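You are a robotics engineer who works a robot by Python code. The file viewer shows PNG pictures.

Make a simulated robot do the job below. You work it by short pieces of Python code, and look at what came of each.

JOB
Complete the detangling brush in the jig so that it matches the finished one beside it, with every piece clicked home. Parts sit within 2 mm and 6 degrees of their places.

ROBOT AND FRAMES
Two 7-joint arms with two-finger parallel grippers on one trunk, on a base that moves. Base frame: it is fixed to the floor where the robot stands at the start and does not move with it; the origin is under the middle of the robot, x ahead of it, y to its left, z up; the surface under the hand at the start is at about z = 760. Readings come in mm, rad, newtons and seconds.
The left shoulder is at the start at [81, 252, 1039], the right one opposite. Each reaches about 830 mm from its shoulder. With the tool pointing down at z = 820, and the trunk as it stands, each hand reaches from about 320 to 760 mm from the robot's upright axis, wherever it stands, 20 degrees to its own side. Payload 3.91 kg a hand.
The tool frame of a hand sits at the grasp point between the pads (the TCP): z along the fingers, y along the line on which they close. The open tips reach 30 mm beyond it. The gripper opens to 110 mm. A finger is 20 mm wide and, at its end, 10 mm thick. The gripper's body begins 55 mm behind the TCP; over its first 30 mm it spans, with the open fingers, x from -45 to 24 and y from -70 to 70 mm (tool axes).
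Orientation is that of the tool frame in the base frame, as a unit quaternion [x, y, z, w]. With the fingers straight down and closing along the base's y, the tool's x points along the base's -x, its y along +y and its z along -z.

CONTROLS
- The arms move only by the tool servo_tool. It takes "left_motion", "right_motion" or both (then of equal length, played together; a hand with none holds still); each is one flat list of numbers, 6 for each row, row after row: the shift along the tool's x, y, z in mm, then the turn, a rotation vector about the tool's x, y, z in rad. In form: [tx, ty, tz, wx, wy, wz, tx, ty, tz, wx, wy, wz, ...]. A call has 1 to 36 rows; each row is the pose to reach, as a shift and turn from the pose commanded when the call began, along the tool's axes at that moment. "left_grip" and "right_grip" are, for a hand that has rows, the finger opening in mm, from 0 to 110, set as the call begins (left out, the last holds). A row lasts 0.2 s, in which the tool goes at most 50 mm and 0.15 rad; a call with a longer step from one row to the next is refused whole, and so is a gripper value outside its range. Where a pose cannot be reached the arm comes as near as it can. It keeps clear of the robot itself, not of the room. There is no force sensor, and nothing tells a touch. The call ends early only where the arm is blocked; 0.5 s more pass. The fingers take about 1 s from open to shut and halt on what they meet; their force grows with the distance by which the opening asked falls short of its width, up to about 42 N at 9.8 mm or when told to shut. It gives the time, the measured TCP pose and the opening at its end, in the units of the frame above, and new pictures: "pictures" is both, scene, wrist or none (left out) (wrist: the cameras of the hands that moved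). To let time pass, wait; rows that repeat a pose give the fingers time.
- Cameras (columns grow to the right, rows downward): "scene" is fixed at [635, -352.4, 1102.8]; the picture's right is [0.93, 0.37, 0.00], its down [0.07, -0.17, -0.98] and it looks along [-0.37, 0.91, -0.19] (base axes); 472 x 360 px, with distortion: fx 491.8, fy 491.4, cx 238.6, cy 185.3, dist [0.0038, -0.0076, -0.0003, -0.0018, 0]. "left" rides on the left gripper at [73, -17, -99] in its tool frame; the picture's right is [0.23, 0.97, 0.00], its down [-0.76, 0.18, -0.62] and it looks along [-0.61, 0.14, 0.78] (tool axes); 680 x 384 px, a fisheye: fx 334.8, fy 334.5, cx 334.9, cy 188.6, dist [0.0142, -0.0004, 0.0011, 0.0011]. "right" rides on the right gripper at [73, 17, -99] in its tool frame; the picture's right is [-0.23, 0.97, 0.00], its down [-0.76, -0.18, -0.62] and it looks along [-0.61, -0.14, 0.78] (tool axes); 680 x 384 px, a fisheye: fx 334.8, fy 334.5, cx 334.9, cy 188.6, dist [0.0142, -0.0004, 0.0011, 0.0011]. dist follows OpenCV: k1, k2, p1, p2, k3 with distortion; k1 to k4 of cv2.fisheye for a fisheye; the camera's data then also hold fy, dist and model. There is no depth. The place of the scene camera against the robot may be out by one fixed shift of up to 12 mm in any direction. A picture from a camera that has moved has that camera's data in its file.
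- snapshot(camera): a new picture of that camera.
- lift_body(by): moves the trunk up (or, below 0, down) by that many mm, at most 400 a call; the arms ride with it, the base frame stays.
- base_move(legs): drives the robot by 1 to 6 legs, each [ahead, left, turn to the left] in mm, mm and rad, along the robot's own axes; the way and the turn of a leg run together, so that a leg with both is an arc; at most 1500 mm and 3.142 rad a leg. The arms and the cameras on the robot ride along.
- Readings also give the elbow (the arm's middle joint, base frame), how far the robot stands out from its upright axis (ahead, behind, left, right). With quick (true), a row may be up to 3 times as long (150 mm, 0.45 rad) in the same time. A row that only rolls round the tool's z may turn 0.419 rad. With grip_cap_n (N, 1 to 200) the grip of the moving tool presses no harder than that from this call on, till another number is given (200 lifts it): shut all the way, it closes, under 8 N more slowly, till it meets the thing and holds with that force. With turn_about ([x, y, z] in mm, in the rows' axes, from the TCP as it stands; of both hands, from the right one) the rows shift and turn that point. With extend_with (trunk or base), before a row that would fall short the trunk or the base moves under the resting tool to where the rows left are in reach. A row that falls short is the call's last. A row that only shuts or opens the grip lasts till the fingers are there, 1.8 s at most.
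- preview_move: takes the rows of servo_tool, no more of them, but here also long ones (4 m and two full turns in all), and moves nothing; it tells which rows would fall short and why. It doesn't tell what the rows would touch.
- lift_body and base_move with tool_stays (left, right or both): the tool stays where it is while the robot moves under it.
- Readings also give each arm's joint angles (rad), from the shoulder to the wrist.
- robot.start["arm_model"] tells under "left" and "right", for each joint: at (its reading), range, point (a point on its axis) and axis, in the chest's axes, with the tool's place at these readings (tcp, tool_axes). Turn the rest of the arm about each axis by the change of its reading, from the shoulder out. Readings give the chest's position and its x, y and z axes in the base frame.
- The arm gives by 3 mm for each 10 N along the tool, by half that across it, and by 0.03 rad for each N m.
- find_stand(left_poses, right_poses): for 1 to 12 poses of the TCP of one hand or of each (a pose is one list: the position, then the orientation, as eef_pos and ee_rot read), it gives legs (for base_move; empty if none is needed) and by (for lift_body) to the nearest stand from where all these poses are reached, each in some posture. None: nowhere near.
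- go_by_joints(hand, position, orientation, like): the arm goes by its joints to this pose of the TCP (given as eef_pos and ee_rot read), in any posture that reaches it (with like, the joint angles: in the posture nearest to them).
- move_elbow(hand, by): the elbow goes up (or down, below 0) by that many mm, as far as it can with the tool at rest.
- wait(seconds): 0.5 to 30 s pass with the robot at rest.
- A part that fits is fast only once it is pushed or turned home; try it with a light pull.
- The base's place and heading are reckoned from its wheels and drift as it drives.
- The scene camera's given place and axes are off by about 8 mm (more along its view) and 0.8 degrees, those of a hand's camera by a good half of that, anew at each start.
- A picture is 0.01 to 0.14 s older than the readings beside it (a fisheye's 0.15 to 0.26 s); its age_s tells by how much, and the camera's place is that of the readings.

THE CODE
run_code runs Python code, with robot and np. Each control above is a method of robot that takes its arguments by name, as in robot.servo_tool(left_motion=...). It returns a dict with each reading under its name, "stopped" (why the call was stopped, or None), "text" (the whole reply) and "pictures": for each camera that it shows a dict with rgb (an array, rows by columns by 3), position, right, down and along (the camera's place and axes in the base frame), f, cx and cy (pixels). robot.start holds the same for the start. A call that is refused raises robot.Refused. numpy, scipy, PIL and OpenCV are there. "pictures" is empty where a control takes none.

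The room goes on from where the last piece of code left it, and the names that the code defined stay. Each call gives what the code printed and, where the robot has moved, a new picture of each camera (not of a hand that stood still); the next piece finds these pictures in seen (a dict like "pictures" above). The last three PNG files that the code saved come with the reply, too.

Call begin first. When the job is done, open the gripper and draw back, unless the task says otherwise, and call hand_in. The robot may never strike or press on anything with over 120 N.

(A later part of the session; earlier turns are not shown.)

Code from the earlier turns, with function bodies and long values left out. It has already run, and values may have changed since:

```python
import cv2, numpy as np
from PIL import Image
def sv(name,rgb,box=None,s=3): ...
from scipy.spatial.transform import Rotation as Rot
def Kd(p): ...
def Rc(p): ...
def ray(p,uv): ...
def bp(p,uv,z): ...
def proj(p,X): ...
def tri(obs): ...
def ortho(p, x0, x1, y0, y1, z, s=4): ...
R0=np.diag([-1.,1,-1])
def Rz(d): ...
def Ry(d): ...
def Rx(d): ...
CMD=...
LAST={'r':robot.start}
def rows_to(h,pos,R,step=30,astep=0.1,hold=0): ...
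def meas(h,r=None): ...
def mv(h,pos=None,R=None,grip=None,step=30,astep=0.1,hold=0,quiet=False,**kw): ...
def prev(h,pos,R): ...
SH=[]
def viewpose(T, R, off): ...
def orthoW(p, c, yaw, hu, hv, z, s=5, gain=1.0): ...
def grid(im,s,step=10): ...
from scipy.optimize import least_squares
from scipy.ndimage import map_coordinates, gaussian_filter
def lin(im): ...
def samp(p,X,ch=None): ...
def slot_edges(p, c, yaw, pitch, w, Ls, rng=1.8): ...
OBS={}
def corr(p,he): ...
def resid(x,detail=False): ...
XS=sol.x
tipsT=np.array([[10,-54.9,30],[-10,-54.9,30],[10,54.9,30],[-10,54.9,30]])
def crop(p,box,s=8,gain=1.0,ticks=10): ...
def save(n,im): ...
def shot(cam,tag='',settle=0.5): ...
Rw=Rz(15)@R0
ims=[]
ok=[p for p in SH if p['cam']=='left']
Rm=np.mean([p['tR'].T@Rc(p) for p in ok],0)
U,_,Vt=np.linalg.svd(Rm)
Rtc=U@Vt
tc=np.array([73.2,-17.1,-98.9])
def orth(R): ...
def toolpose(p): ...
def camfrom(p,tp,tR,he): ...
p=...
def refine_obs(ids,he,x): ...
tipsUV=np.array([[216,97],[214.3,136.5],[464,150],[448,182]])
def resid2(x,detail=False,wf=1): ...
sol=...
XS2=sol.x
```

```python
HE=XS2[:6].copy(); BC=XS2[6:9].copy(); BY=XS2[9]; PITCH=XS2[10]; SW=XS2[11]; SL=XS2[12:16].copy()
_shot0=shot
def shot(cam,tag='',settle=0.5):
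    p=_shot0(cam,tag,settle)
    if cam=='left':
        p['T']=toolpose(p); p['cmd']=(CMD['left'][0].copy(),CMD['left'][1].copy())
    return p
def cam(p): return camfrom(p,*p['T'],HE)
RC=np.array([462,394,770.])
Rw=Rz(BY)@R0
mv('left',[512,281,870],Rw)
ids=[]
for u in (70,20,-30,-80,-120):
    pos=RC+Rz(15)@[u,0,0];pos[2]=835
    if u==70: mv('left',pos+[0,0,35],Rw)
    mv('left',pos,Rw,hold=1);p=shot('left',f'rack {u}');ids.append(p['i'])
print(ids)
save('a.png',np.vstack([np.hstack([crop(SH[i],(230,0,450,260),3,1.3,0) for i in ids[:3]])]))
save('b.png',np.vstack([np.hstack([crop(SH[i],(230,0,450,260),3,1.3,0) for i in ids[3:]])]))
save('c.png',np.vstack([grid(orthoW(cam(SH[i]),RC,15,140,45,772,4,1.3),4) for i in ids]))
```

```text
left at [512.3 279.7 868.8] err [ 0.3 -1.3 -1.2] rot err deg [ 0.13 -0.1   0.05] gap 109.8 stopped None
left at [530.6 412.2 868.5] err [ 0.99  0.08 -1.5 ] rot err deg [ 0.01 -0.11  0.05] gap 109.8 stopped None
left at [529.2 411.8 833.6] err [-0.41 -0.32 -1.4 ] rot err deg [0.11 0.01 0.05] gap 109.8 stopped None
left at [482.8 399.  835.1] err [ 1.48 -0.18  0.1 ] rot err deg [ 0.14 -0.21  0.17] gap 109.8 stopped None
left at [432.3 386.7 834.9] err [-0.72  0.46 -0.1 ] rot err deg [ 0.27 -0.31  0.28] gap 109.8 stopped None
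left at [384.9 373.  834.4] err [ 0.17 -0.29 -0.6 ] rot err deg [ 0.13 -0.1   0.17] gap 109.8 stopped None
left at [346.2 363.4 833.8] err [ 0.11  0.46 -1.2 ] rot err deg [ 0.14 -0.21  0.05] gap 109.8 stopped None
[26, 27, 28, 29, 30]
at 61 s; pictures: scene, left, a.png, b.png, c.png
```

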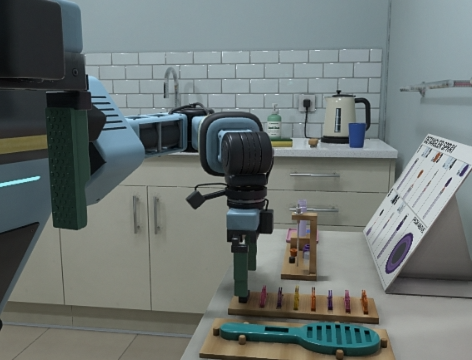

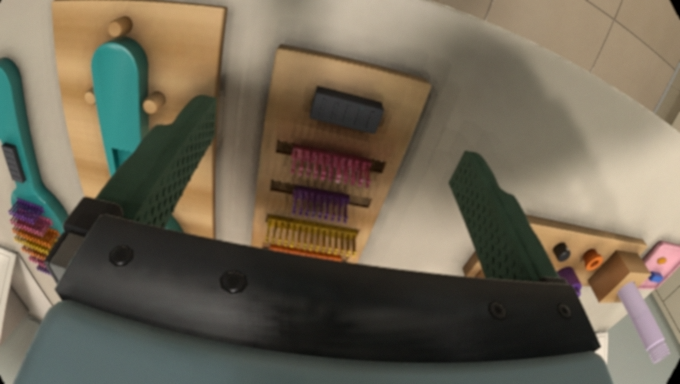

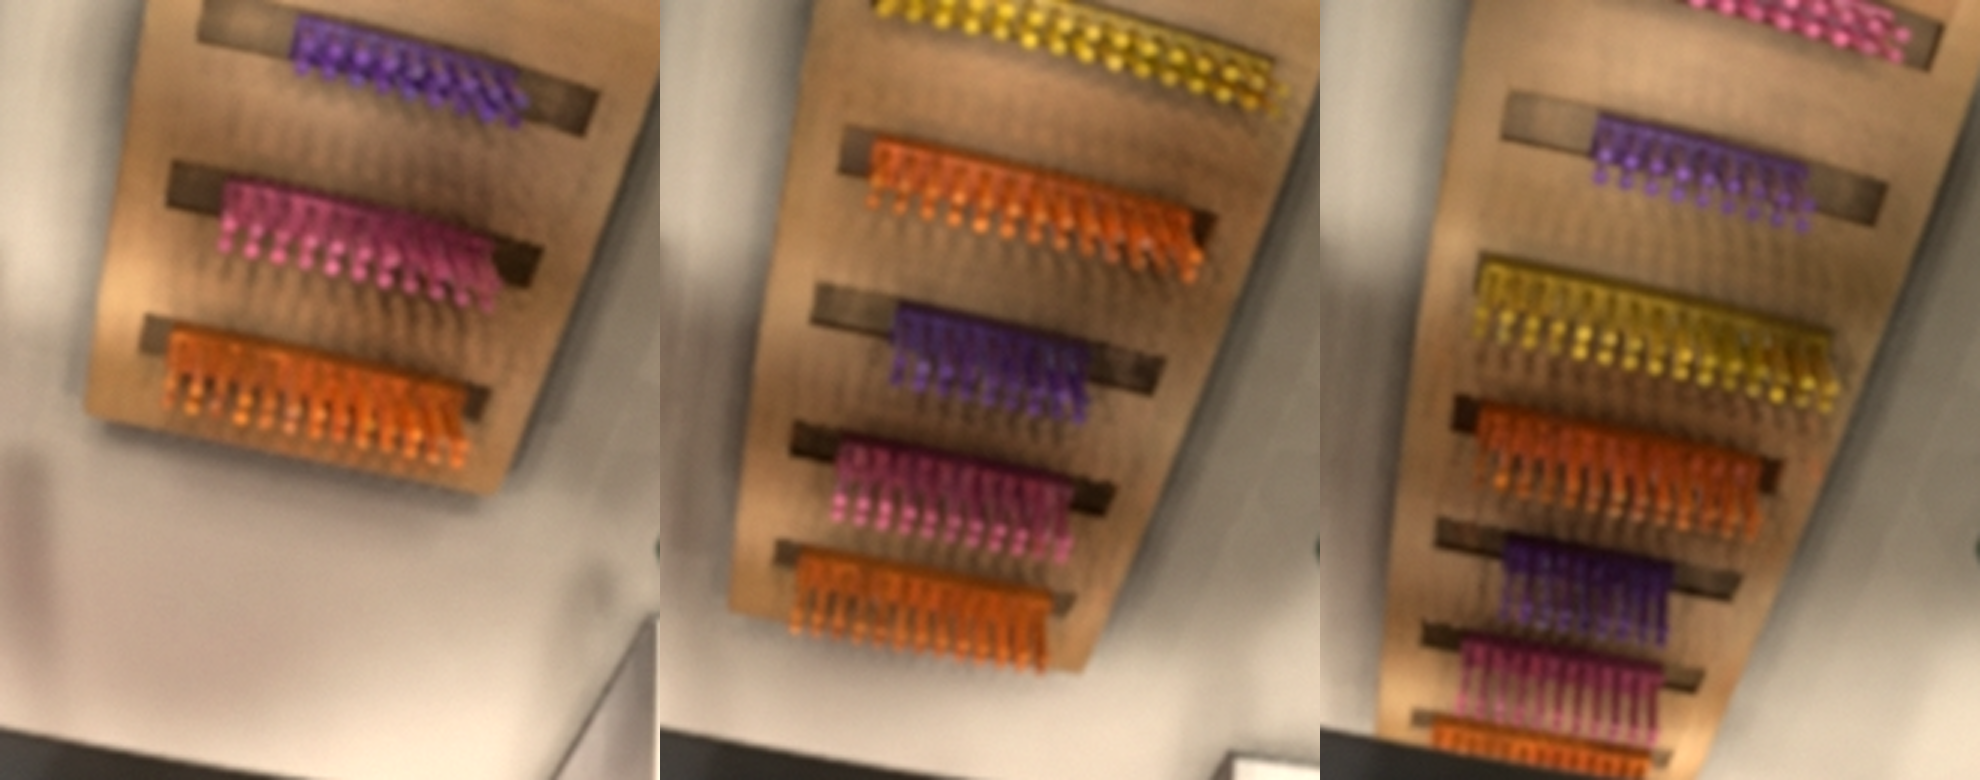

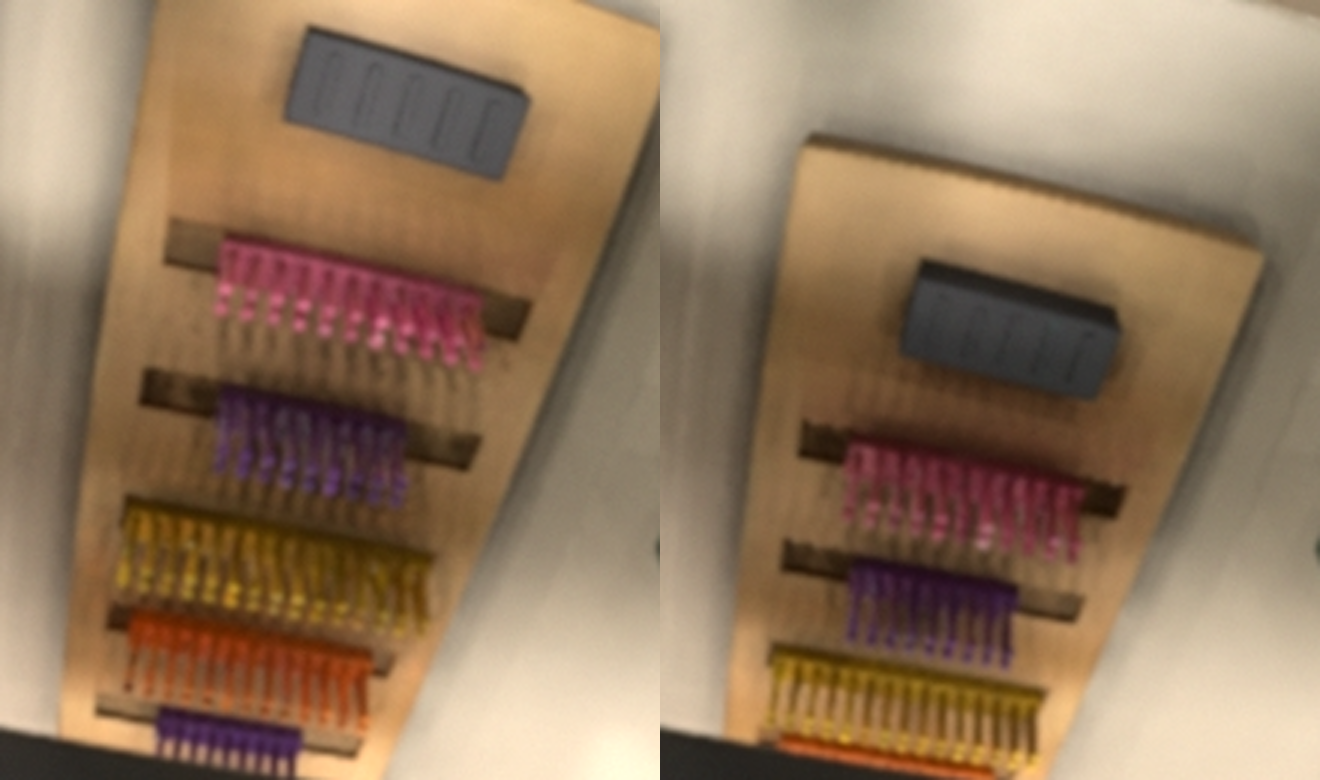

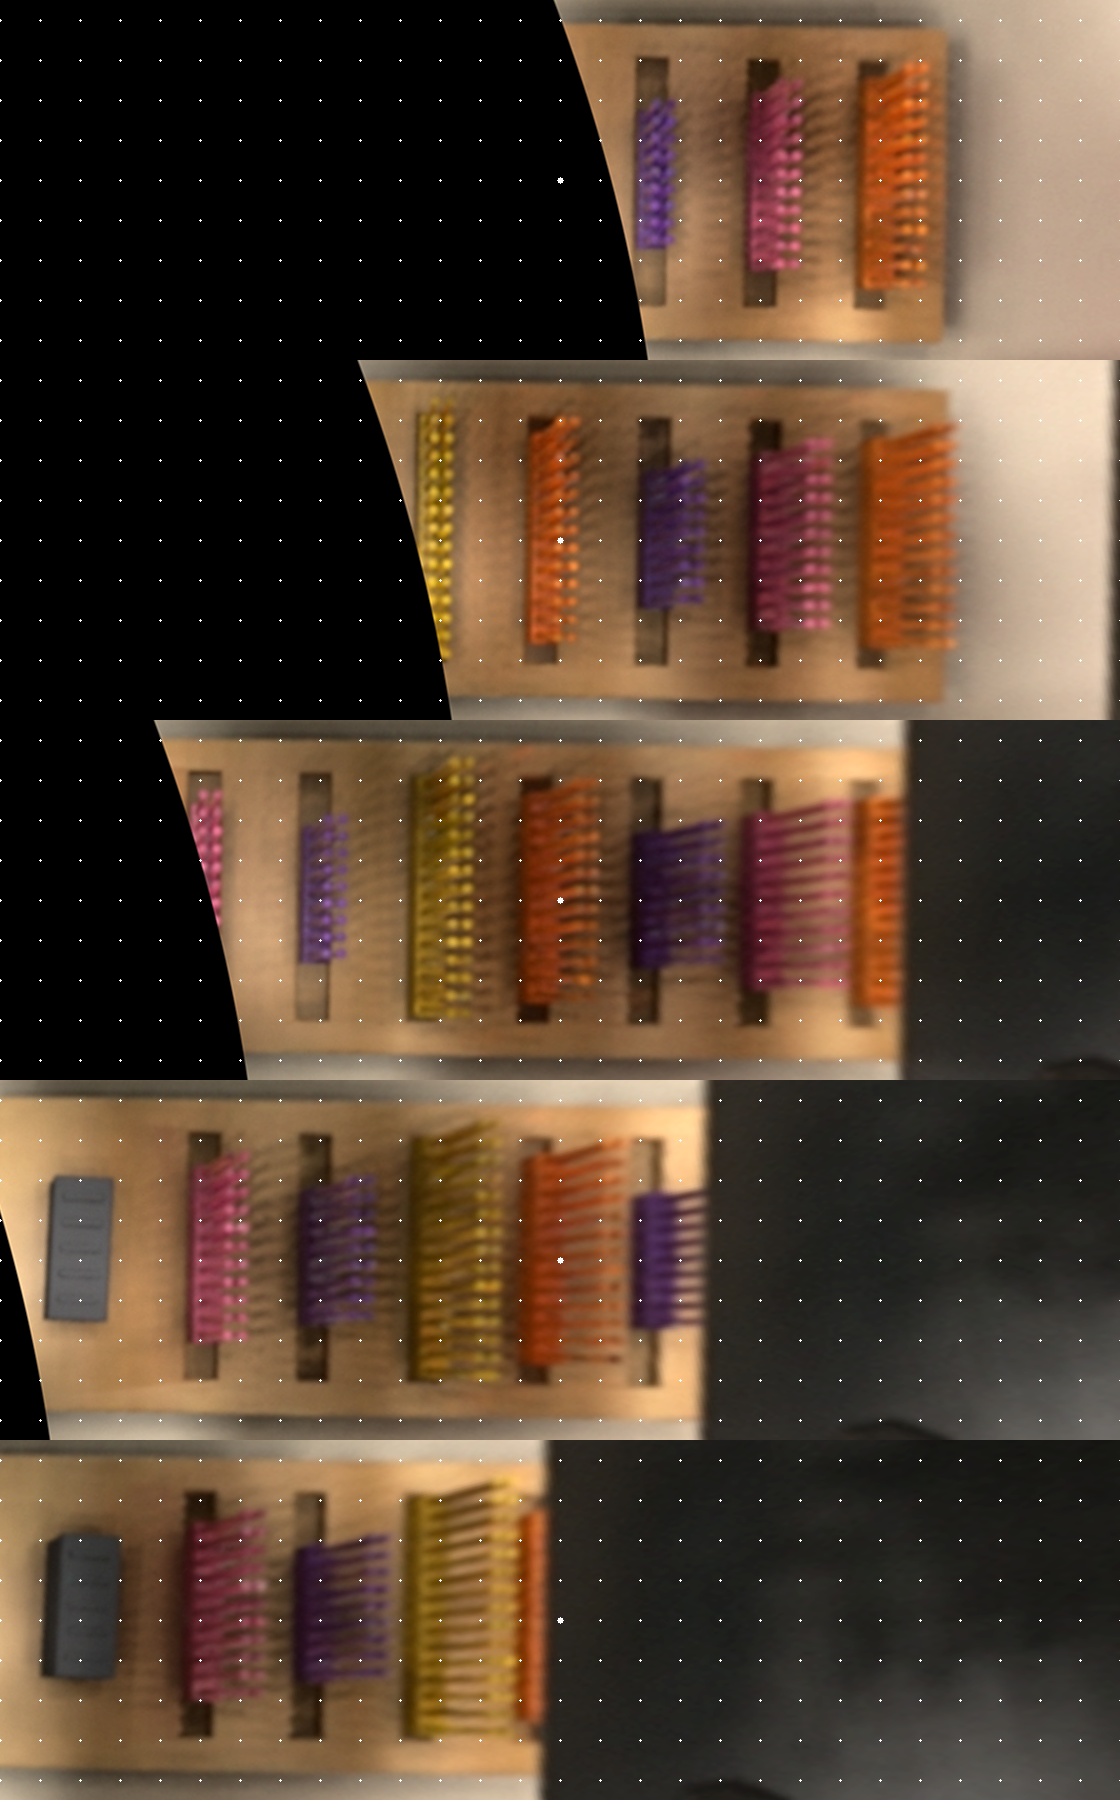

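```python
R=Rz(BY)@Ry(-35)@R0
pos=RC+Rz(15)@[-80,0,0];pos[2]=835
prev('left',pos,R)
print('cam',pos+R@tc)
mv('left',CMD['left'][0]+[0,0,25],Rw)
mv('left',pos+[0,0,15],R)
mv('left',pos,R);p=shot('left','rack tilt1');save('a.png',crop(p,(260,0,430,170),7,1.4))
pos=RC+Rz(15)@[10,0,0];pos[2]=835
mv('left',pos,R);p=shot('left','rack tilt2');save('b.png',crop(p,(260,0,430,170),7,1.4))
print(p['i'])
```

```text
left hand would fall short: row 4, 5, 6, 7 (row 4: joint 4 at its end (1 is at the shoulder); short by 4.0 mm and 0.087 rad; the last pose is in reach with the trunk moved by 100.0 mm; with extend_with the robot looks for a place from which the rows are in reach)
cam [275.8  328.1  874.03]
left at [346.3 363.4 858. ] err [ 0.21  0.46 -2.  ] rot err deg [ 0.13 -0.1   0.05] gap 109.8 stopped None
left at [363.7 368.  855.6] err [-21.03  -5.29   5.6 ] rot err deg [-4.88 19.56  0.2 ] gap 109.8 stopped None
left at [363.7 368.  846.4] err [-21.03  -5.29  11.4 ] rot err deg [-4.88 19.56  0.2 ] gap 109.8 stopped None
left at [443.2 388.5 816.3] err [-28.46  -8.09 -18.7 ] rot err deg [-4.9  19.68  0.2 ] gap 109.8 stopped None
32
at 66 s; pictures: scene, left, a.png, b.png
```

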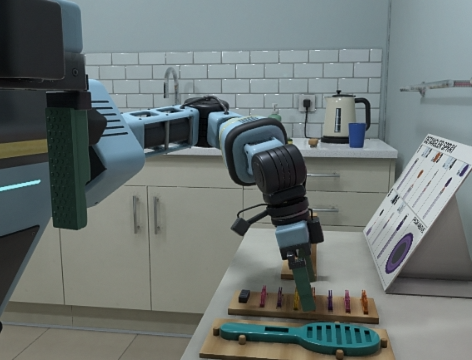

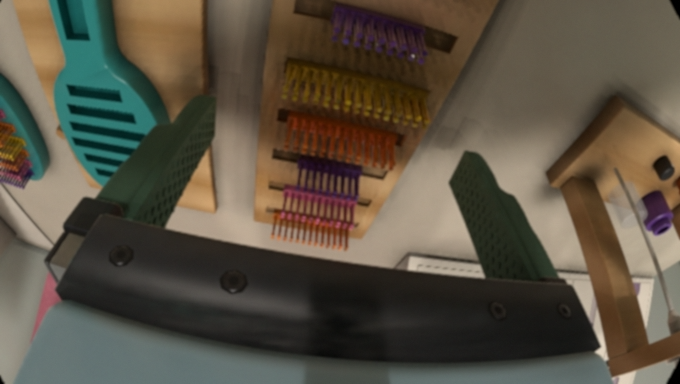

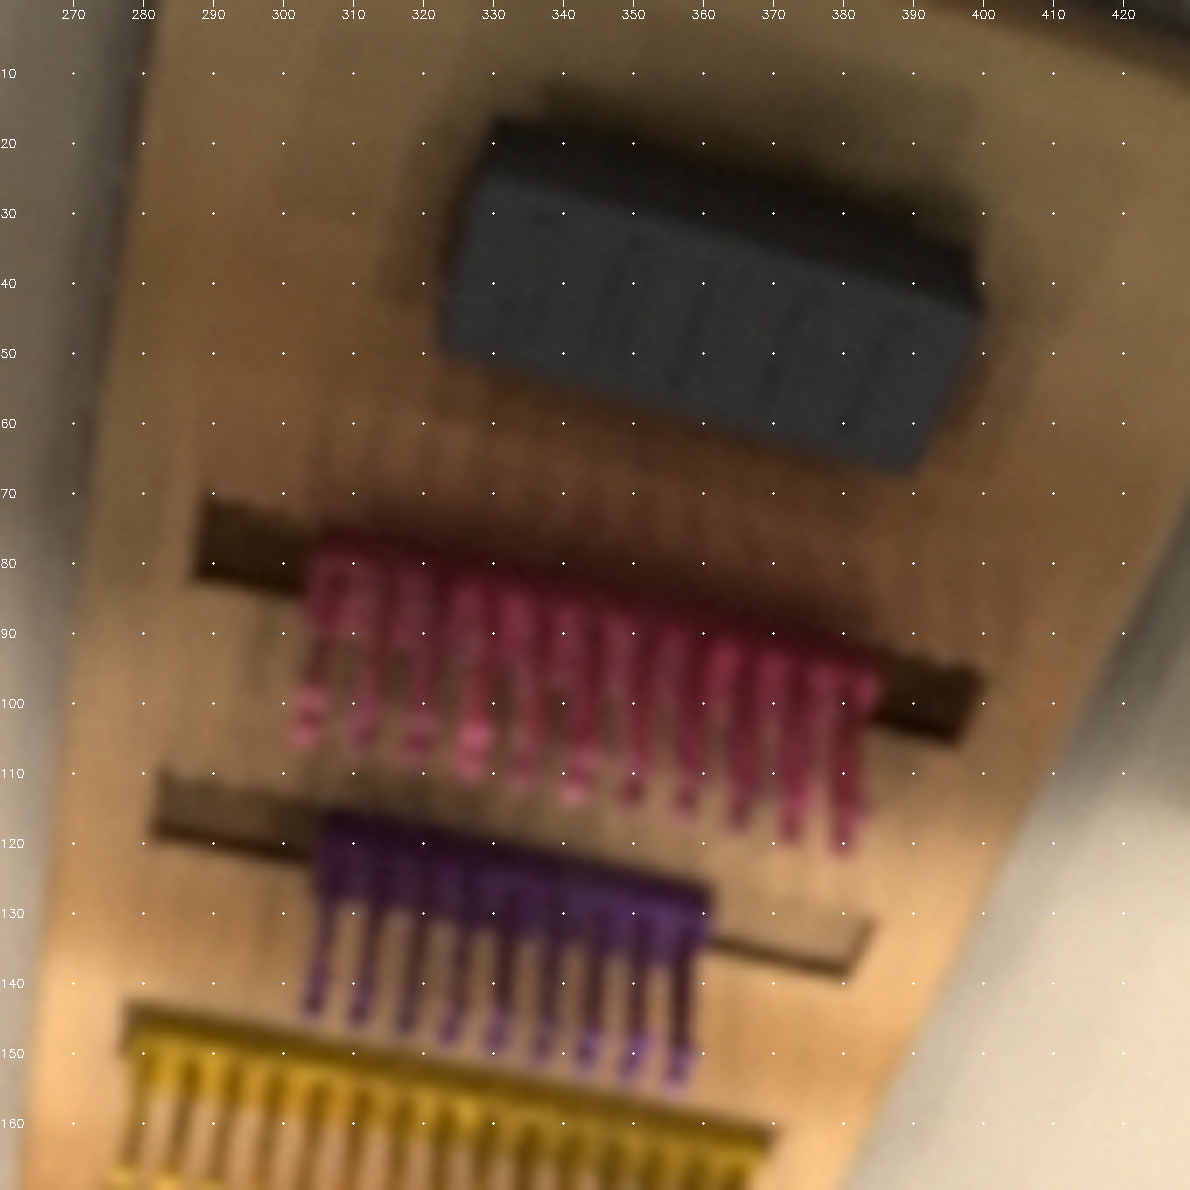

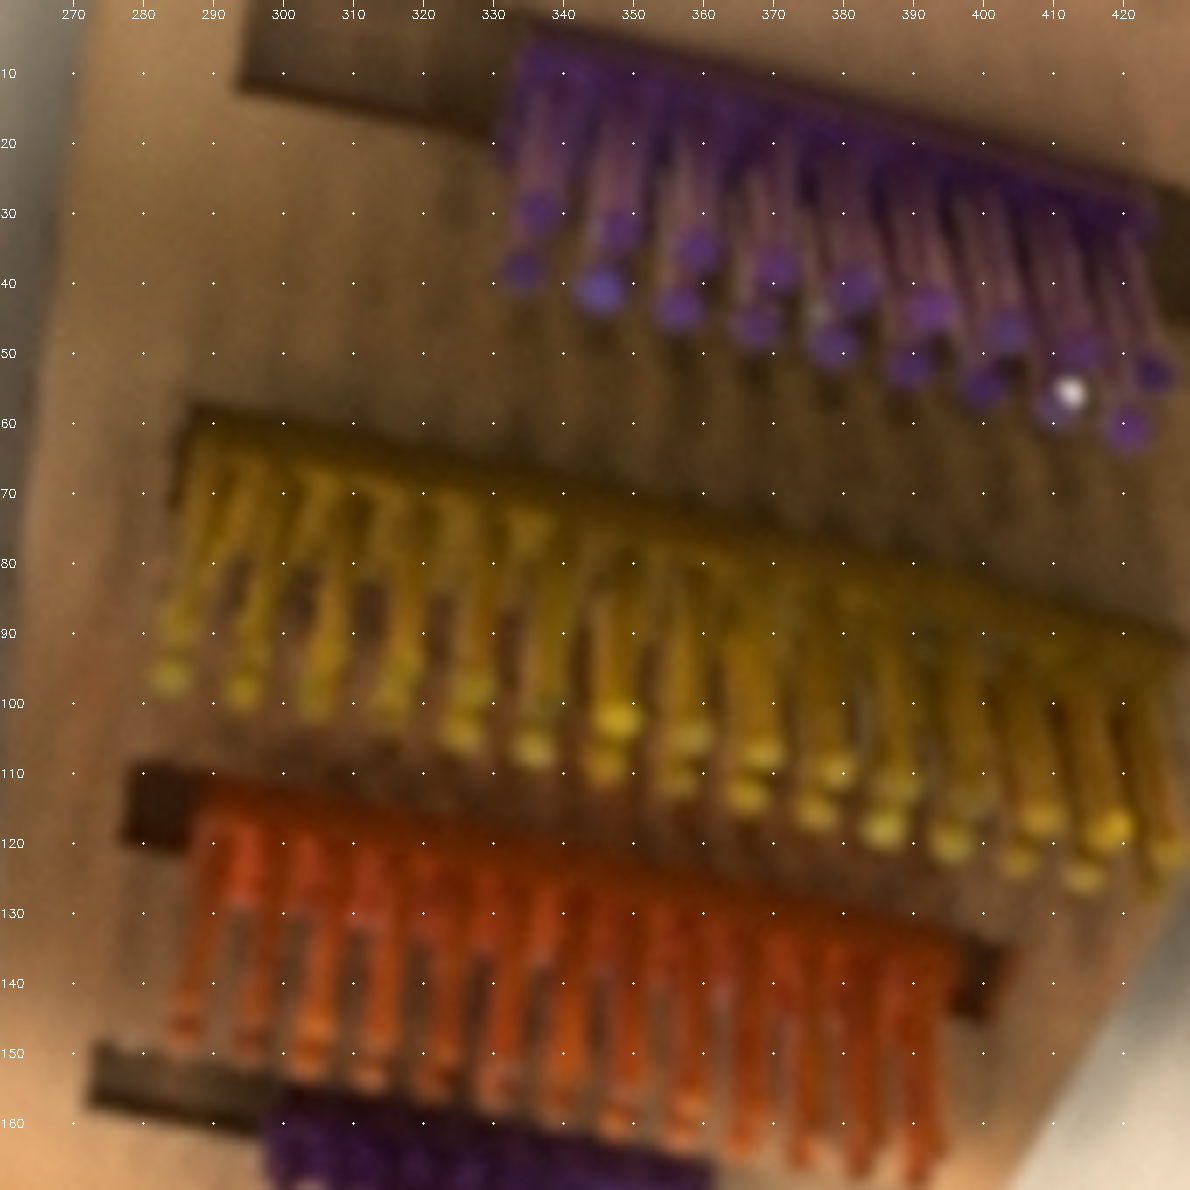

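```python
def sync(h): CMD[h]=list(meas(h))
def mv(h,pos=None,R=None,grip=None,step=30,astep=0.1,hold=0,quiet=False,tol=4.0,check=True,**kw):
    if pos is None: pos=CMD[h][0]
    if R is None: R=CMD[h][1]
    rows=rows_to(h,pos,R,step,astep,hold)
    assert len(rows)<=36,len(rows)
    a={h+'_motion':[float(x) for x in np.ravel(rows)]}
    if check:
        t=robot.preview_move(**a)['text']
        if 'every row is in reach' not in t: raise RuntimeError(t)
    if grip is not None: a[h+'_grip']=float(grip)
    r=robot.servo_tool(**a,**kw); LAST['r']=r
    CMD[h]=[np.array(pos,float),np.array(R)]
    p,Rm=meas(h); e=p-CMD[h][0]; ew=np.degrees(Rot.from_matrix(Rm@R.T).as_rotvec())
    bad=r['stopped'] or np.linalg.norm(e)>tol or np.linalg.norm(ew)>2.5
    if not quiet or bad:
        print(h,'at',p,'err',e,'rot err',ew,'gap',r[h+'_finger_gap'],'stopped',r['stopped'])
    if bad: print(r['text']); raise RuntimeError('off target')
    return r
sync('left')
mv('left',CMD['left'][0]+[0,0,40])
mv('left',[470,396,860],Rw)
print(LAST['r']['text'])
# measure from the two views
def W(X,c=RC,yaw=15): return (np.array(X)-[c[0],c[1],0])@Rz(yaw)
A=cam(SH[31]);B=cam(SH[32])
print('purple tips',W(tri([(A,(304.3,143)),(B,(334.3,38.2))])[0]),W(tri([(A,(356,153.5)),(B,(420.5,60.5))])[0]))
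print('groove',W(tri([(A,(281,119)),(B,(293.3,12.5))])[0]))
print('pad corners', W(bp(A,[(329,24),(400.5,43.5),(390,67.5),(321.5,49.5)],780)), W(bp(A,[(330,16),(398,35)],772)))
C=cam(SH[29]); print(W(bp(C,[(230+304/3,35/3),(230+530/3,97/3),(230+502/3,180/3),(230+285/3,119/3)],780)))
```

```text
left at [445.1 389.3 858.1] err [2.3 0.9 1.7] rot err [0. 0. 0.] gap 109.8 stopped None
left at [472.4 397.  859.8] err [ 2.4  1.  -0.2] rot err [-0.14  0.21  0.17] gap 109.8 stopped None
time_s: 67.2
left_eef_pos: [472.4, 397.0, 859.8]
left_ee_rot: [-0.125, 0.992, -0.001, -0.002]
left_finger_gap: 109.8
left_joint angles: [-0.332, 1.955, 0.85, 1.918, 1.752, -1.391, 0.88]
left_elbow: [212.2, 550.7, 1100.0]
right_eef_pos: [429.5, -198.7, 1061.6]
right_ee_rot: [0.0, 1.0, -0.001, 0.0]
right_finger_gap: 109.8
right_joint angles: [2.587, 0.77, -1.381, 1.925, 2.042, -1.899, 1.264]
right_elbow: [316.8, -463.3, 1137.6]
left joints allow a turn about the tool's z of: [3.84, -2.094]
trunk travel left (down, up): [-289.0, 225.0]
robot x, y, heading: [-1.7, 0.1, 0.002]
stands out: [525.0, 317.0, 628.0, 532.0]
chest position: [66.7, -0.6, 1040.5]
chest axes: [[0.827, 0.0001, -0.5622], [0.0, 1.0, 0.0001], [0.5622, -0.0001, 0.827]]
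purple tips [-60.12 -14.16 789.56] [-60.23  15.39 790.27]
groove [-58.3  -30.3  771.44]
pad corners [[-128.42  -14.93  780.  ]
 [-127.28   18.7   780.  ]
 [-113.23   18.13  780.  ]
 [-114.54  -15.67  780.  ]] [[-128.94  -15.17  772.  ]
 [-127.6    18.12  772.  ]]
[[-128.35  -15.02  780.  ]
 [-127.4    19.05  780.  ]
 [-113.74   18.76  780.  ]
 [-115.34  -15.02  780.  ]]
at 67 s; pictures: scene, left
```

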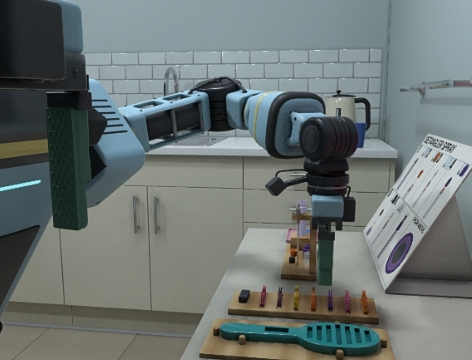

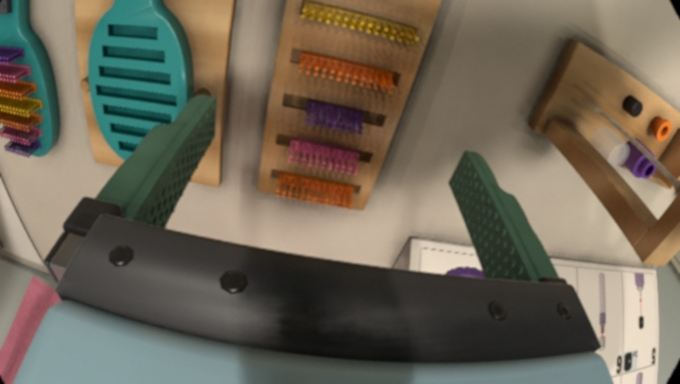

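```python
def planeimg(q,O,e1,e2,h1,h2,s=10,gain=1.4):
    a=np.arange(-h1,h1,1/s)+0.5/s; b=np.arange(h2,-h2,-1/s)-0.5/s
    A_,B_=np.meshgrid(a,b)
    X=np.array(O,float)+A_.ravel()[:,None]*np.array(e1)+B_.ravel()[:,None]*np.array(e2)
    uv=proj(q,X).astype(np.float32)
    im=cv2.remap(q['rgb'],uv[:,0].reshape(A_.shape),uv[:,1].reshape(A_.shape),cv2.INTER_CUBIC)
    return np.clip(im*gain,0,255).astype(np.uint8)
# rack groove fit: edges beyond the rows' ends
ROWL=[43,33,59,51,33,43,51]
def edge1(q,P0,n,tg,hw,rng=1.8,sign=1,ch=None):
    t=np.arange(-rng-1,rng+1.001,0.05)
    prof=np.mean([samp(q,P0+a*tg+t[:,None]*n,ch)[0] for a in np.linspace(-hw,hw,9)],0)*sign
    g=np.gradient(gaussian_filter(prof,6)); j=np.argmax(np.where(np.abs(t)<=rng,g,-1e9))
    if abs(t[j])>rng-0.1: return None
    return P0+t[j]*n,g[j]
def groove_obs(q,x):
    c=x[:3];Rr=Rz(x[3]);out=[];ch=q['rgb'][:,:,0].astype(float)
    for k in range(7):
        if ROWL[k]>45: continue
        u0=(k-3)*x[4]
        for sv_ in(-1,1):
            for ax,s,P,hw in [(0,-1,[u0-x[5]/2,sv_*(x[6]/2-3.5),0],1.5),(0,1,[u0+x[5]/2,sv_*(x[6]/2-3.5),0],1.5),(1,sv_,[u0,sv_*x[6]/2,0],2)]:
                P0=Rr@np.array(P)+c;uv=proj(q,P0)[0]
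                if not(230<uv[0]<450 and 6<uv[1]<235): continue
                e=edge1(q,P0,Rr[:,ax]*s,Rr[:,1-ax],hw,1.8,1,ch)
                if e is None or e[1]<0.4: continue
                out.append((proj(q,e[0])[0],k,ax,s))
    return out
xr=np.r_[RC[:2]+(Rz(15)@[-5.2,-0.2,0])[:2],771.8,14.3,27.8,7.8,61.5]
rid=[2,3,4,26,27,28,29,30,31,32]
for it in range(2):
    GO={i:groove_obs(cam(SH[i]),xr) for i in rid}
    def rr(x,detail=False):
        res=[];D=x[7:].reshape(-1,3)
        for (i,ob),d in zip(GO.items(),D):
            q=cam(SH[i]);q['position']=q['position']+d
            uv=np.array([o[0] for o in ob]);k,ax,s=[np.array([o[j] for o in ob]) for j in(1,2,3)]
            X=(bp(q,uv,x[2])-x[:3])@Rz(x[3]);r=np.where(ax==0,X[:,0]-((k-3)*x[4]+s*x[5]/2),X[:,1]-s*x[6]/2)
            if detail: print(i,len(r),r.std().round(2),d)
            res.append(r/0.2)
        return np.r_[np.concatenate(res),D.ravel()/0.5]
    s_=least_squares(rr,np.r_[xr,np.zeros(3*len(rid))],loss='soft_l1');xr=s_.x[:7];print(xr)
rr(s_.x,True);RD=dict(zip(rid,s_.x[7:].reshape(-1,3)))
def camr(i):
    q=cam(SH[i]);q['position']=q['position']+RD.get(i,0);return q
Rr=Rz(xr[3]);ez=np.array([0,0,1.])
def gpos(k): return xr[:3]+Rr[:,0]*(k-3)*xr[4]
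def grid2(im,s,step=5):
    im=im.copy();h,w=im.shape[:2]
    for a in range(-20,21):
        for b in range(-20,21): cv2.circle(im,(int(w/2+a*step*s),int(h/2+b*step*s)),1 if (a or b) else 3,(255,255,255),-1)
    return im
ims=[grid2(planeimg(camr(i),gpos(k)-Rr[:,0]*3.3+ez*10,-Rr[:,1],ez,35,20,12,1.8),12) for i,k in[(31,1),(31,2),(32,3),(32,2),(28,4),(28,5)]]
save('a.png',np.vstack([np.hstack(ims[0:2]),np.hstack(ims[2:4]),np.hstack(ims[4:6])]))
```

```text
[457.2  392.83 770.32  14.17  27.93   8.14  62.61]
[457.27 392.87 770.12  14.17  27.93   8.14  62.74]
2 12 0.11 [-0.66  0.68 -0.18]
3 24 0.21 [0.2  0.46 0.37]
4 12 0.18 [ 0.13 -0.54  0.47]
26 10 0.15 [ 0.05 -0.02 -0.19]
27 12 0.12 [-1.05 -0.31 -0.18]
28 21 0.25 [ 0.35 -0.09  0.08]
29 13 0.16 [-0.11  0.18 -0.31]
30 12 0.11 [ 0.2  -0.39  0.64]
31 20 0.29 [-0.36  0.25 -0.18]
32 14 0.16 [ 0.66 -0.09 -0.17]
at 67 s; pictures: a.png
```

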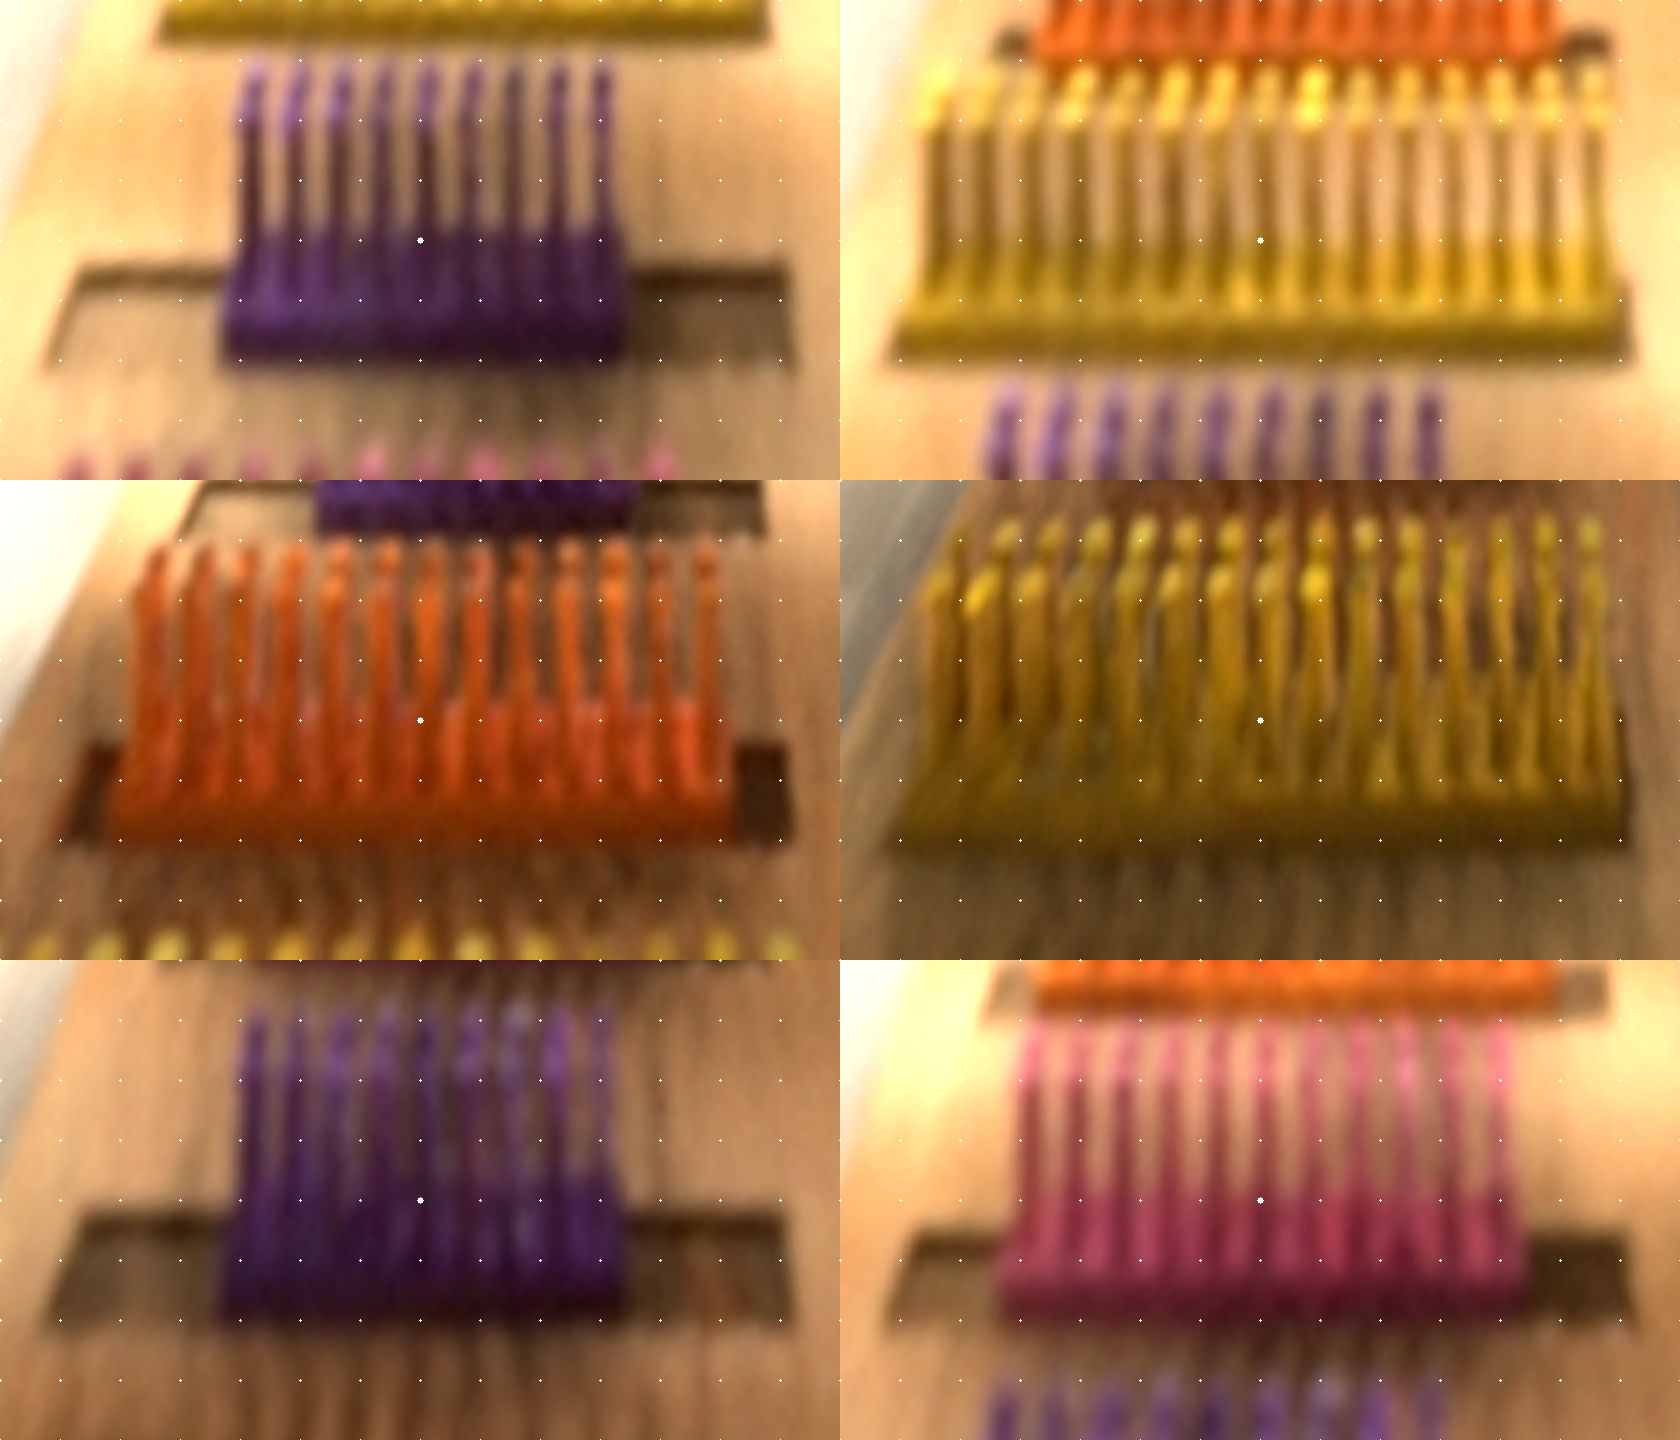

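```python
ERR=[]
def rebias(h,errs):
    e=np.mean([a for a,b in errs],0);w=np.mean([b for a,b in errs],0)
    CMD[h]=[CMD[h][0]+e,Rot.from_rotvec(w).as_matrix()@CMD[h][1]];print('bias',e,np.degrees(w))
def cerr(p): return (p['T'][0]-p['cmd'][0],Rot.from_matrix(p['T'][1]@p['cmd'][1].T).as_rotvec())
Rw=Rz(14.18)@R0
g=gpos(4)
E=[]
for d in [(0,0,70),(4,4,66),(-4,-4,70),(-4,4,66),(4,-4,70),(0,0,64)]:
    mv('left',g+d,Rw,quiet=True);p=shot('left','bias');E.append(cerr(p));print(E[-1][0],np.degrees(E[-1][1]))
rebias('left',E)
mv('left',g+[0,0,56],Rw,grip=46,hold=5);p=shot('left','hover purple far');print(cerr(p))
save('a.png',crop(p,(240,30,440,200),6,1.5))
```

```text
[ 2.26  1.65 -0.48] [-0.05 -0.01  0.17]
left at [492.  406.1 835. ] err [ 3.65  2.39 -1.12] rot err [-0.01  0.11  0.18] gap 109.8 stopped None
time_s: 69.0
left_eef_pos: [492.0, 406.1, 835.0]
left_ee_rot: [-0.125, 0.992, 0.0, -0.001]
left_finger_gap: 109.8
left_joint angles: [-0.398, 2.0, 0.831, 1.836, 1.745, -1.318, 0.834]
left_elbow: [225.3, 546.1, 1098.8]
right_eef_pos: [429.3, -198.6, 1061.7]
right_ee_rot: [0.0, 1.0, 0.0, 0.0]
right_finger_gap: 109.8
right_joint angles: [2.587, 0.771, -1.381, 1.923, 2.042, -1.899, 1.264]
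right_elbow: [316.8, -463.3, 1137.6]
left joints allow a turn about the tool's z of: [3.84, -2.094]
trunk travel left (down, up): [-289.0, 225.0]
robot x, y, heading: [-1.7, 0.1, 0.002]
stands out: [543.0, 317.0, 622.0, 532.0]
chest position: [66.5, -0.5, 1040.5]
chest axes: [[0.8271, 0.0, -0.562], [0.0, 1.0, 0.0], [0.562, 0.0, 0.8271]]
Traceback (most recent call last):
  File "code16", line 11, in <module>
    mv('left',g+d,Rw,quiet=True);p=shot('left','bias');E.append(cerr(p));print(E[-1][0],np.degrees(E[-1][1]))
    ~~^^^^^^^^^^^^^^^^^^^^^^^^^^
  File "code14", line 19, in mv
    if bad: print(r['text']); raise RuntimeError('off target')
                              ^^^^^^^^^^^^^^^^^^^^^^^^^^^^^^^^
RuntimeError: off target
at 69 s; pictures: scene, left
```

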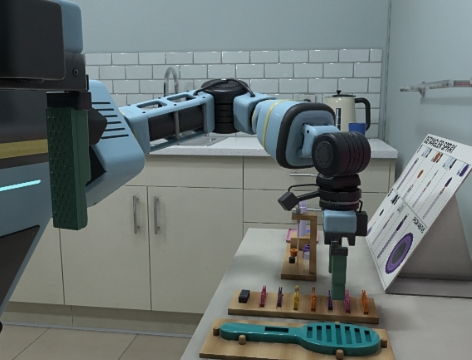

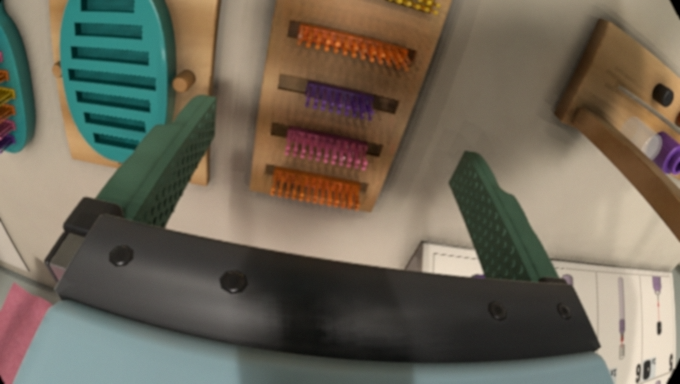

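```python
CMD['left'][0]=CMD['left'][0]+[2.5,1.4,-0.5]
E=[]
for d in [(-4,-4,70),(-4,4,66),(4,-4,70),(4,4,66),(0,0,70),(0,0,64)]:
    mv('left',g+d,Rw,quiet=True);p=shot('left','bias');E.append(cerr(p));print(E[-1][0],np.degrees(E[-1][1]))
rebias('left',E)
mv('left',g+[0,0,56],Rw,grip=46,hold=5);p=shot('left','hover purple far');print(cerr(p))
save('a.png',crop(p,(240,30,440,200),6,1.5))
```

```text
[-0.14 -0.79  0.74] [-0.04  0.04  0.16]
[-0.72  0.4   0.68] [-0.08  0.04  0.12]
[-1.4  -0.53  1.01] [-0.07 -0.    0.16]
[-0.5   0.33  1.13] [-0.02 -0.01  0.19]
[-1.15  0.5  -0.44] [-0.01  0.02  0.1 ]
[-0.42  1.81  0.35] [-0.01  0.03  0.13]
bias [-0.72  0.29  0.58] [-0.04  0.02  0.14]
left at [484.2 400.2 824.6] err [-0.15  0.49 -1.52] rot err [-0.13  0.1  -0.17] gap 46.0 stopped None
(array([ 0.24,  0.45, -1.36]), array([-0.,  0., -0.]))
at 77 s; pictures: scene, left, a.png
```

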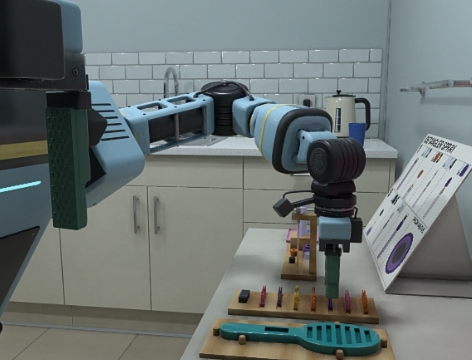

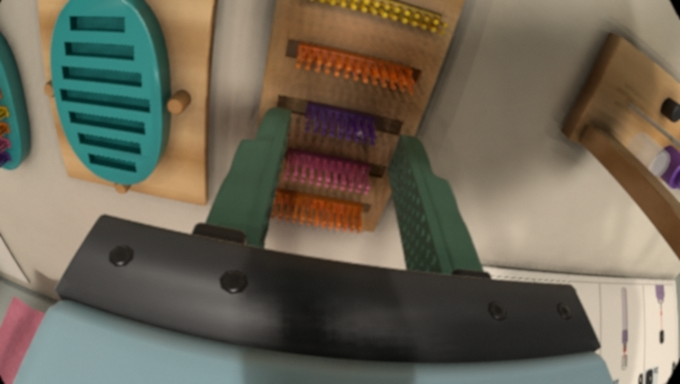

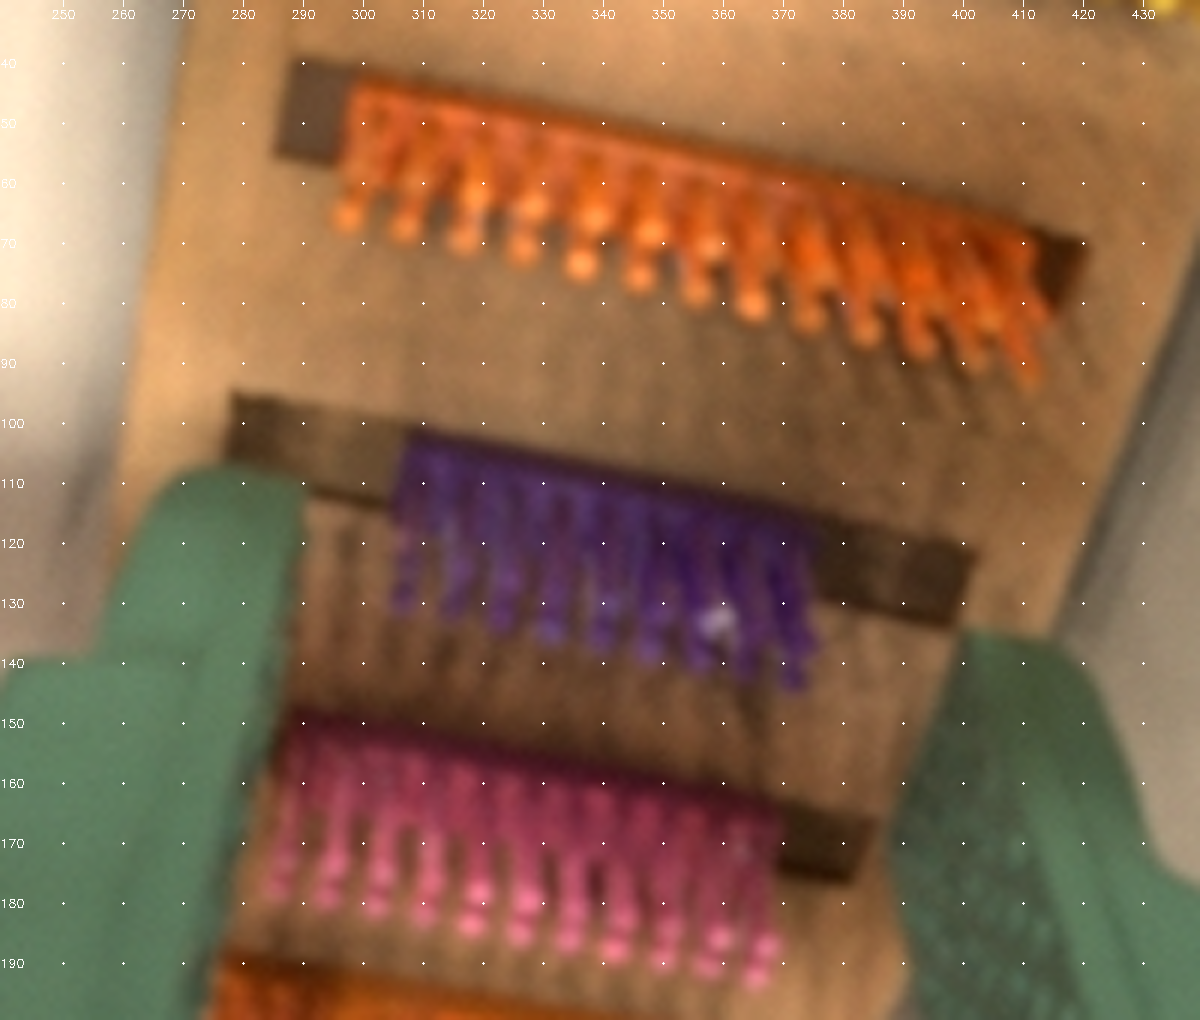

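```python
RW,RH,BH=6.4,6.0,16.0
def box_edges(c,R,sz):
    import itertools
    V=np.array(list(itertools.product([-.5,.5],repeat=3)))*sz
    E=[(i,j) for i in range(8) for j in range(i+1,8) if bin(i^j).count('1')==1]
    return [(c+R@V[i],c+R@V[j]) for i,j in E]
def rect_edges(c,R,a,b):
    V=[c+R@np.array([x*a/2,y*b/2,0]) for x,y in[(-1,-1),(1,-1),(1,1),(-1,1)]]
    return [(V[i],V[(i+1)%4]) for i in range(4)]
def draw(im,q,box,s,edges,col=(0,255,0),pts=None):
    for a,b in edges:
        uv=(proj(q,np.linspace(a,b,8))-box[:2]+0.5)*s
        cv2.polylines(im,[np.round(uv*16).astype(np.int32)],False,col,1,cv2.LINE_AA,4)
    if pts is not None:
        for uv in (proj(q,pts)-box[:2]+0.5)*s: cv2.circle(im,tuple(np.round(uv).astype(int)),2,col,-1)
    return im
def slotc(k): return BC+Rz(BY)[:,0]*(k-3)*PITCH
def slotL(k): return SL[abs(k-3)]
def tip_edges(T,gap):
    tp,tR=T
    return [(tp+tR@[10,s*gap/2,30],tp+tR@[-10,s*gap/2,30]) for s in(-1,1)]
mv('left',g+[0,0,35],Rw,step=8);p=shot('left','low purple far');q=cam(p)
box=np.array((260,90,420,210));im=crop(p,box,8,1.6)
draw(im,q,box,8,rect_edges(g,Rr,xr[5],xr[6]));draw(im,q,box,8,tip_edges(p['T'],p['gap']),(255,255,0))
save('a.png',im);print(p['T'][0]-g)
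```

```text
left at [485.6 400.5 805.2] err [1.25 0.79 0.08] rot err [-0.13  0.1  -0.17] gap 46.0 stopped None
[ 0.67  0.93 35.43]
at 79 s; pictures: scene, left, a.png
```

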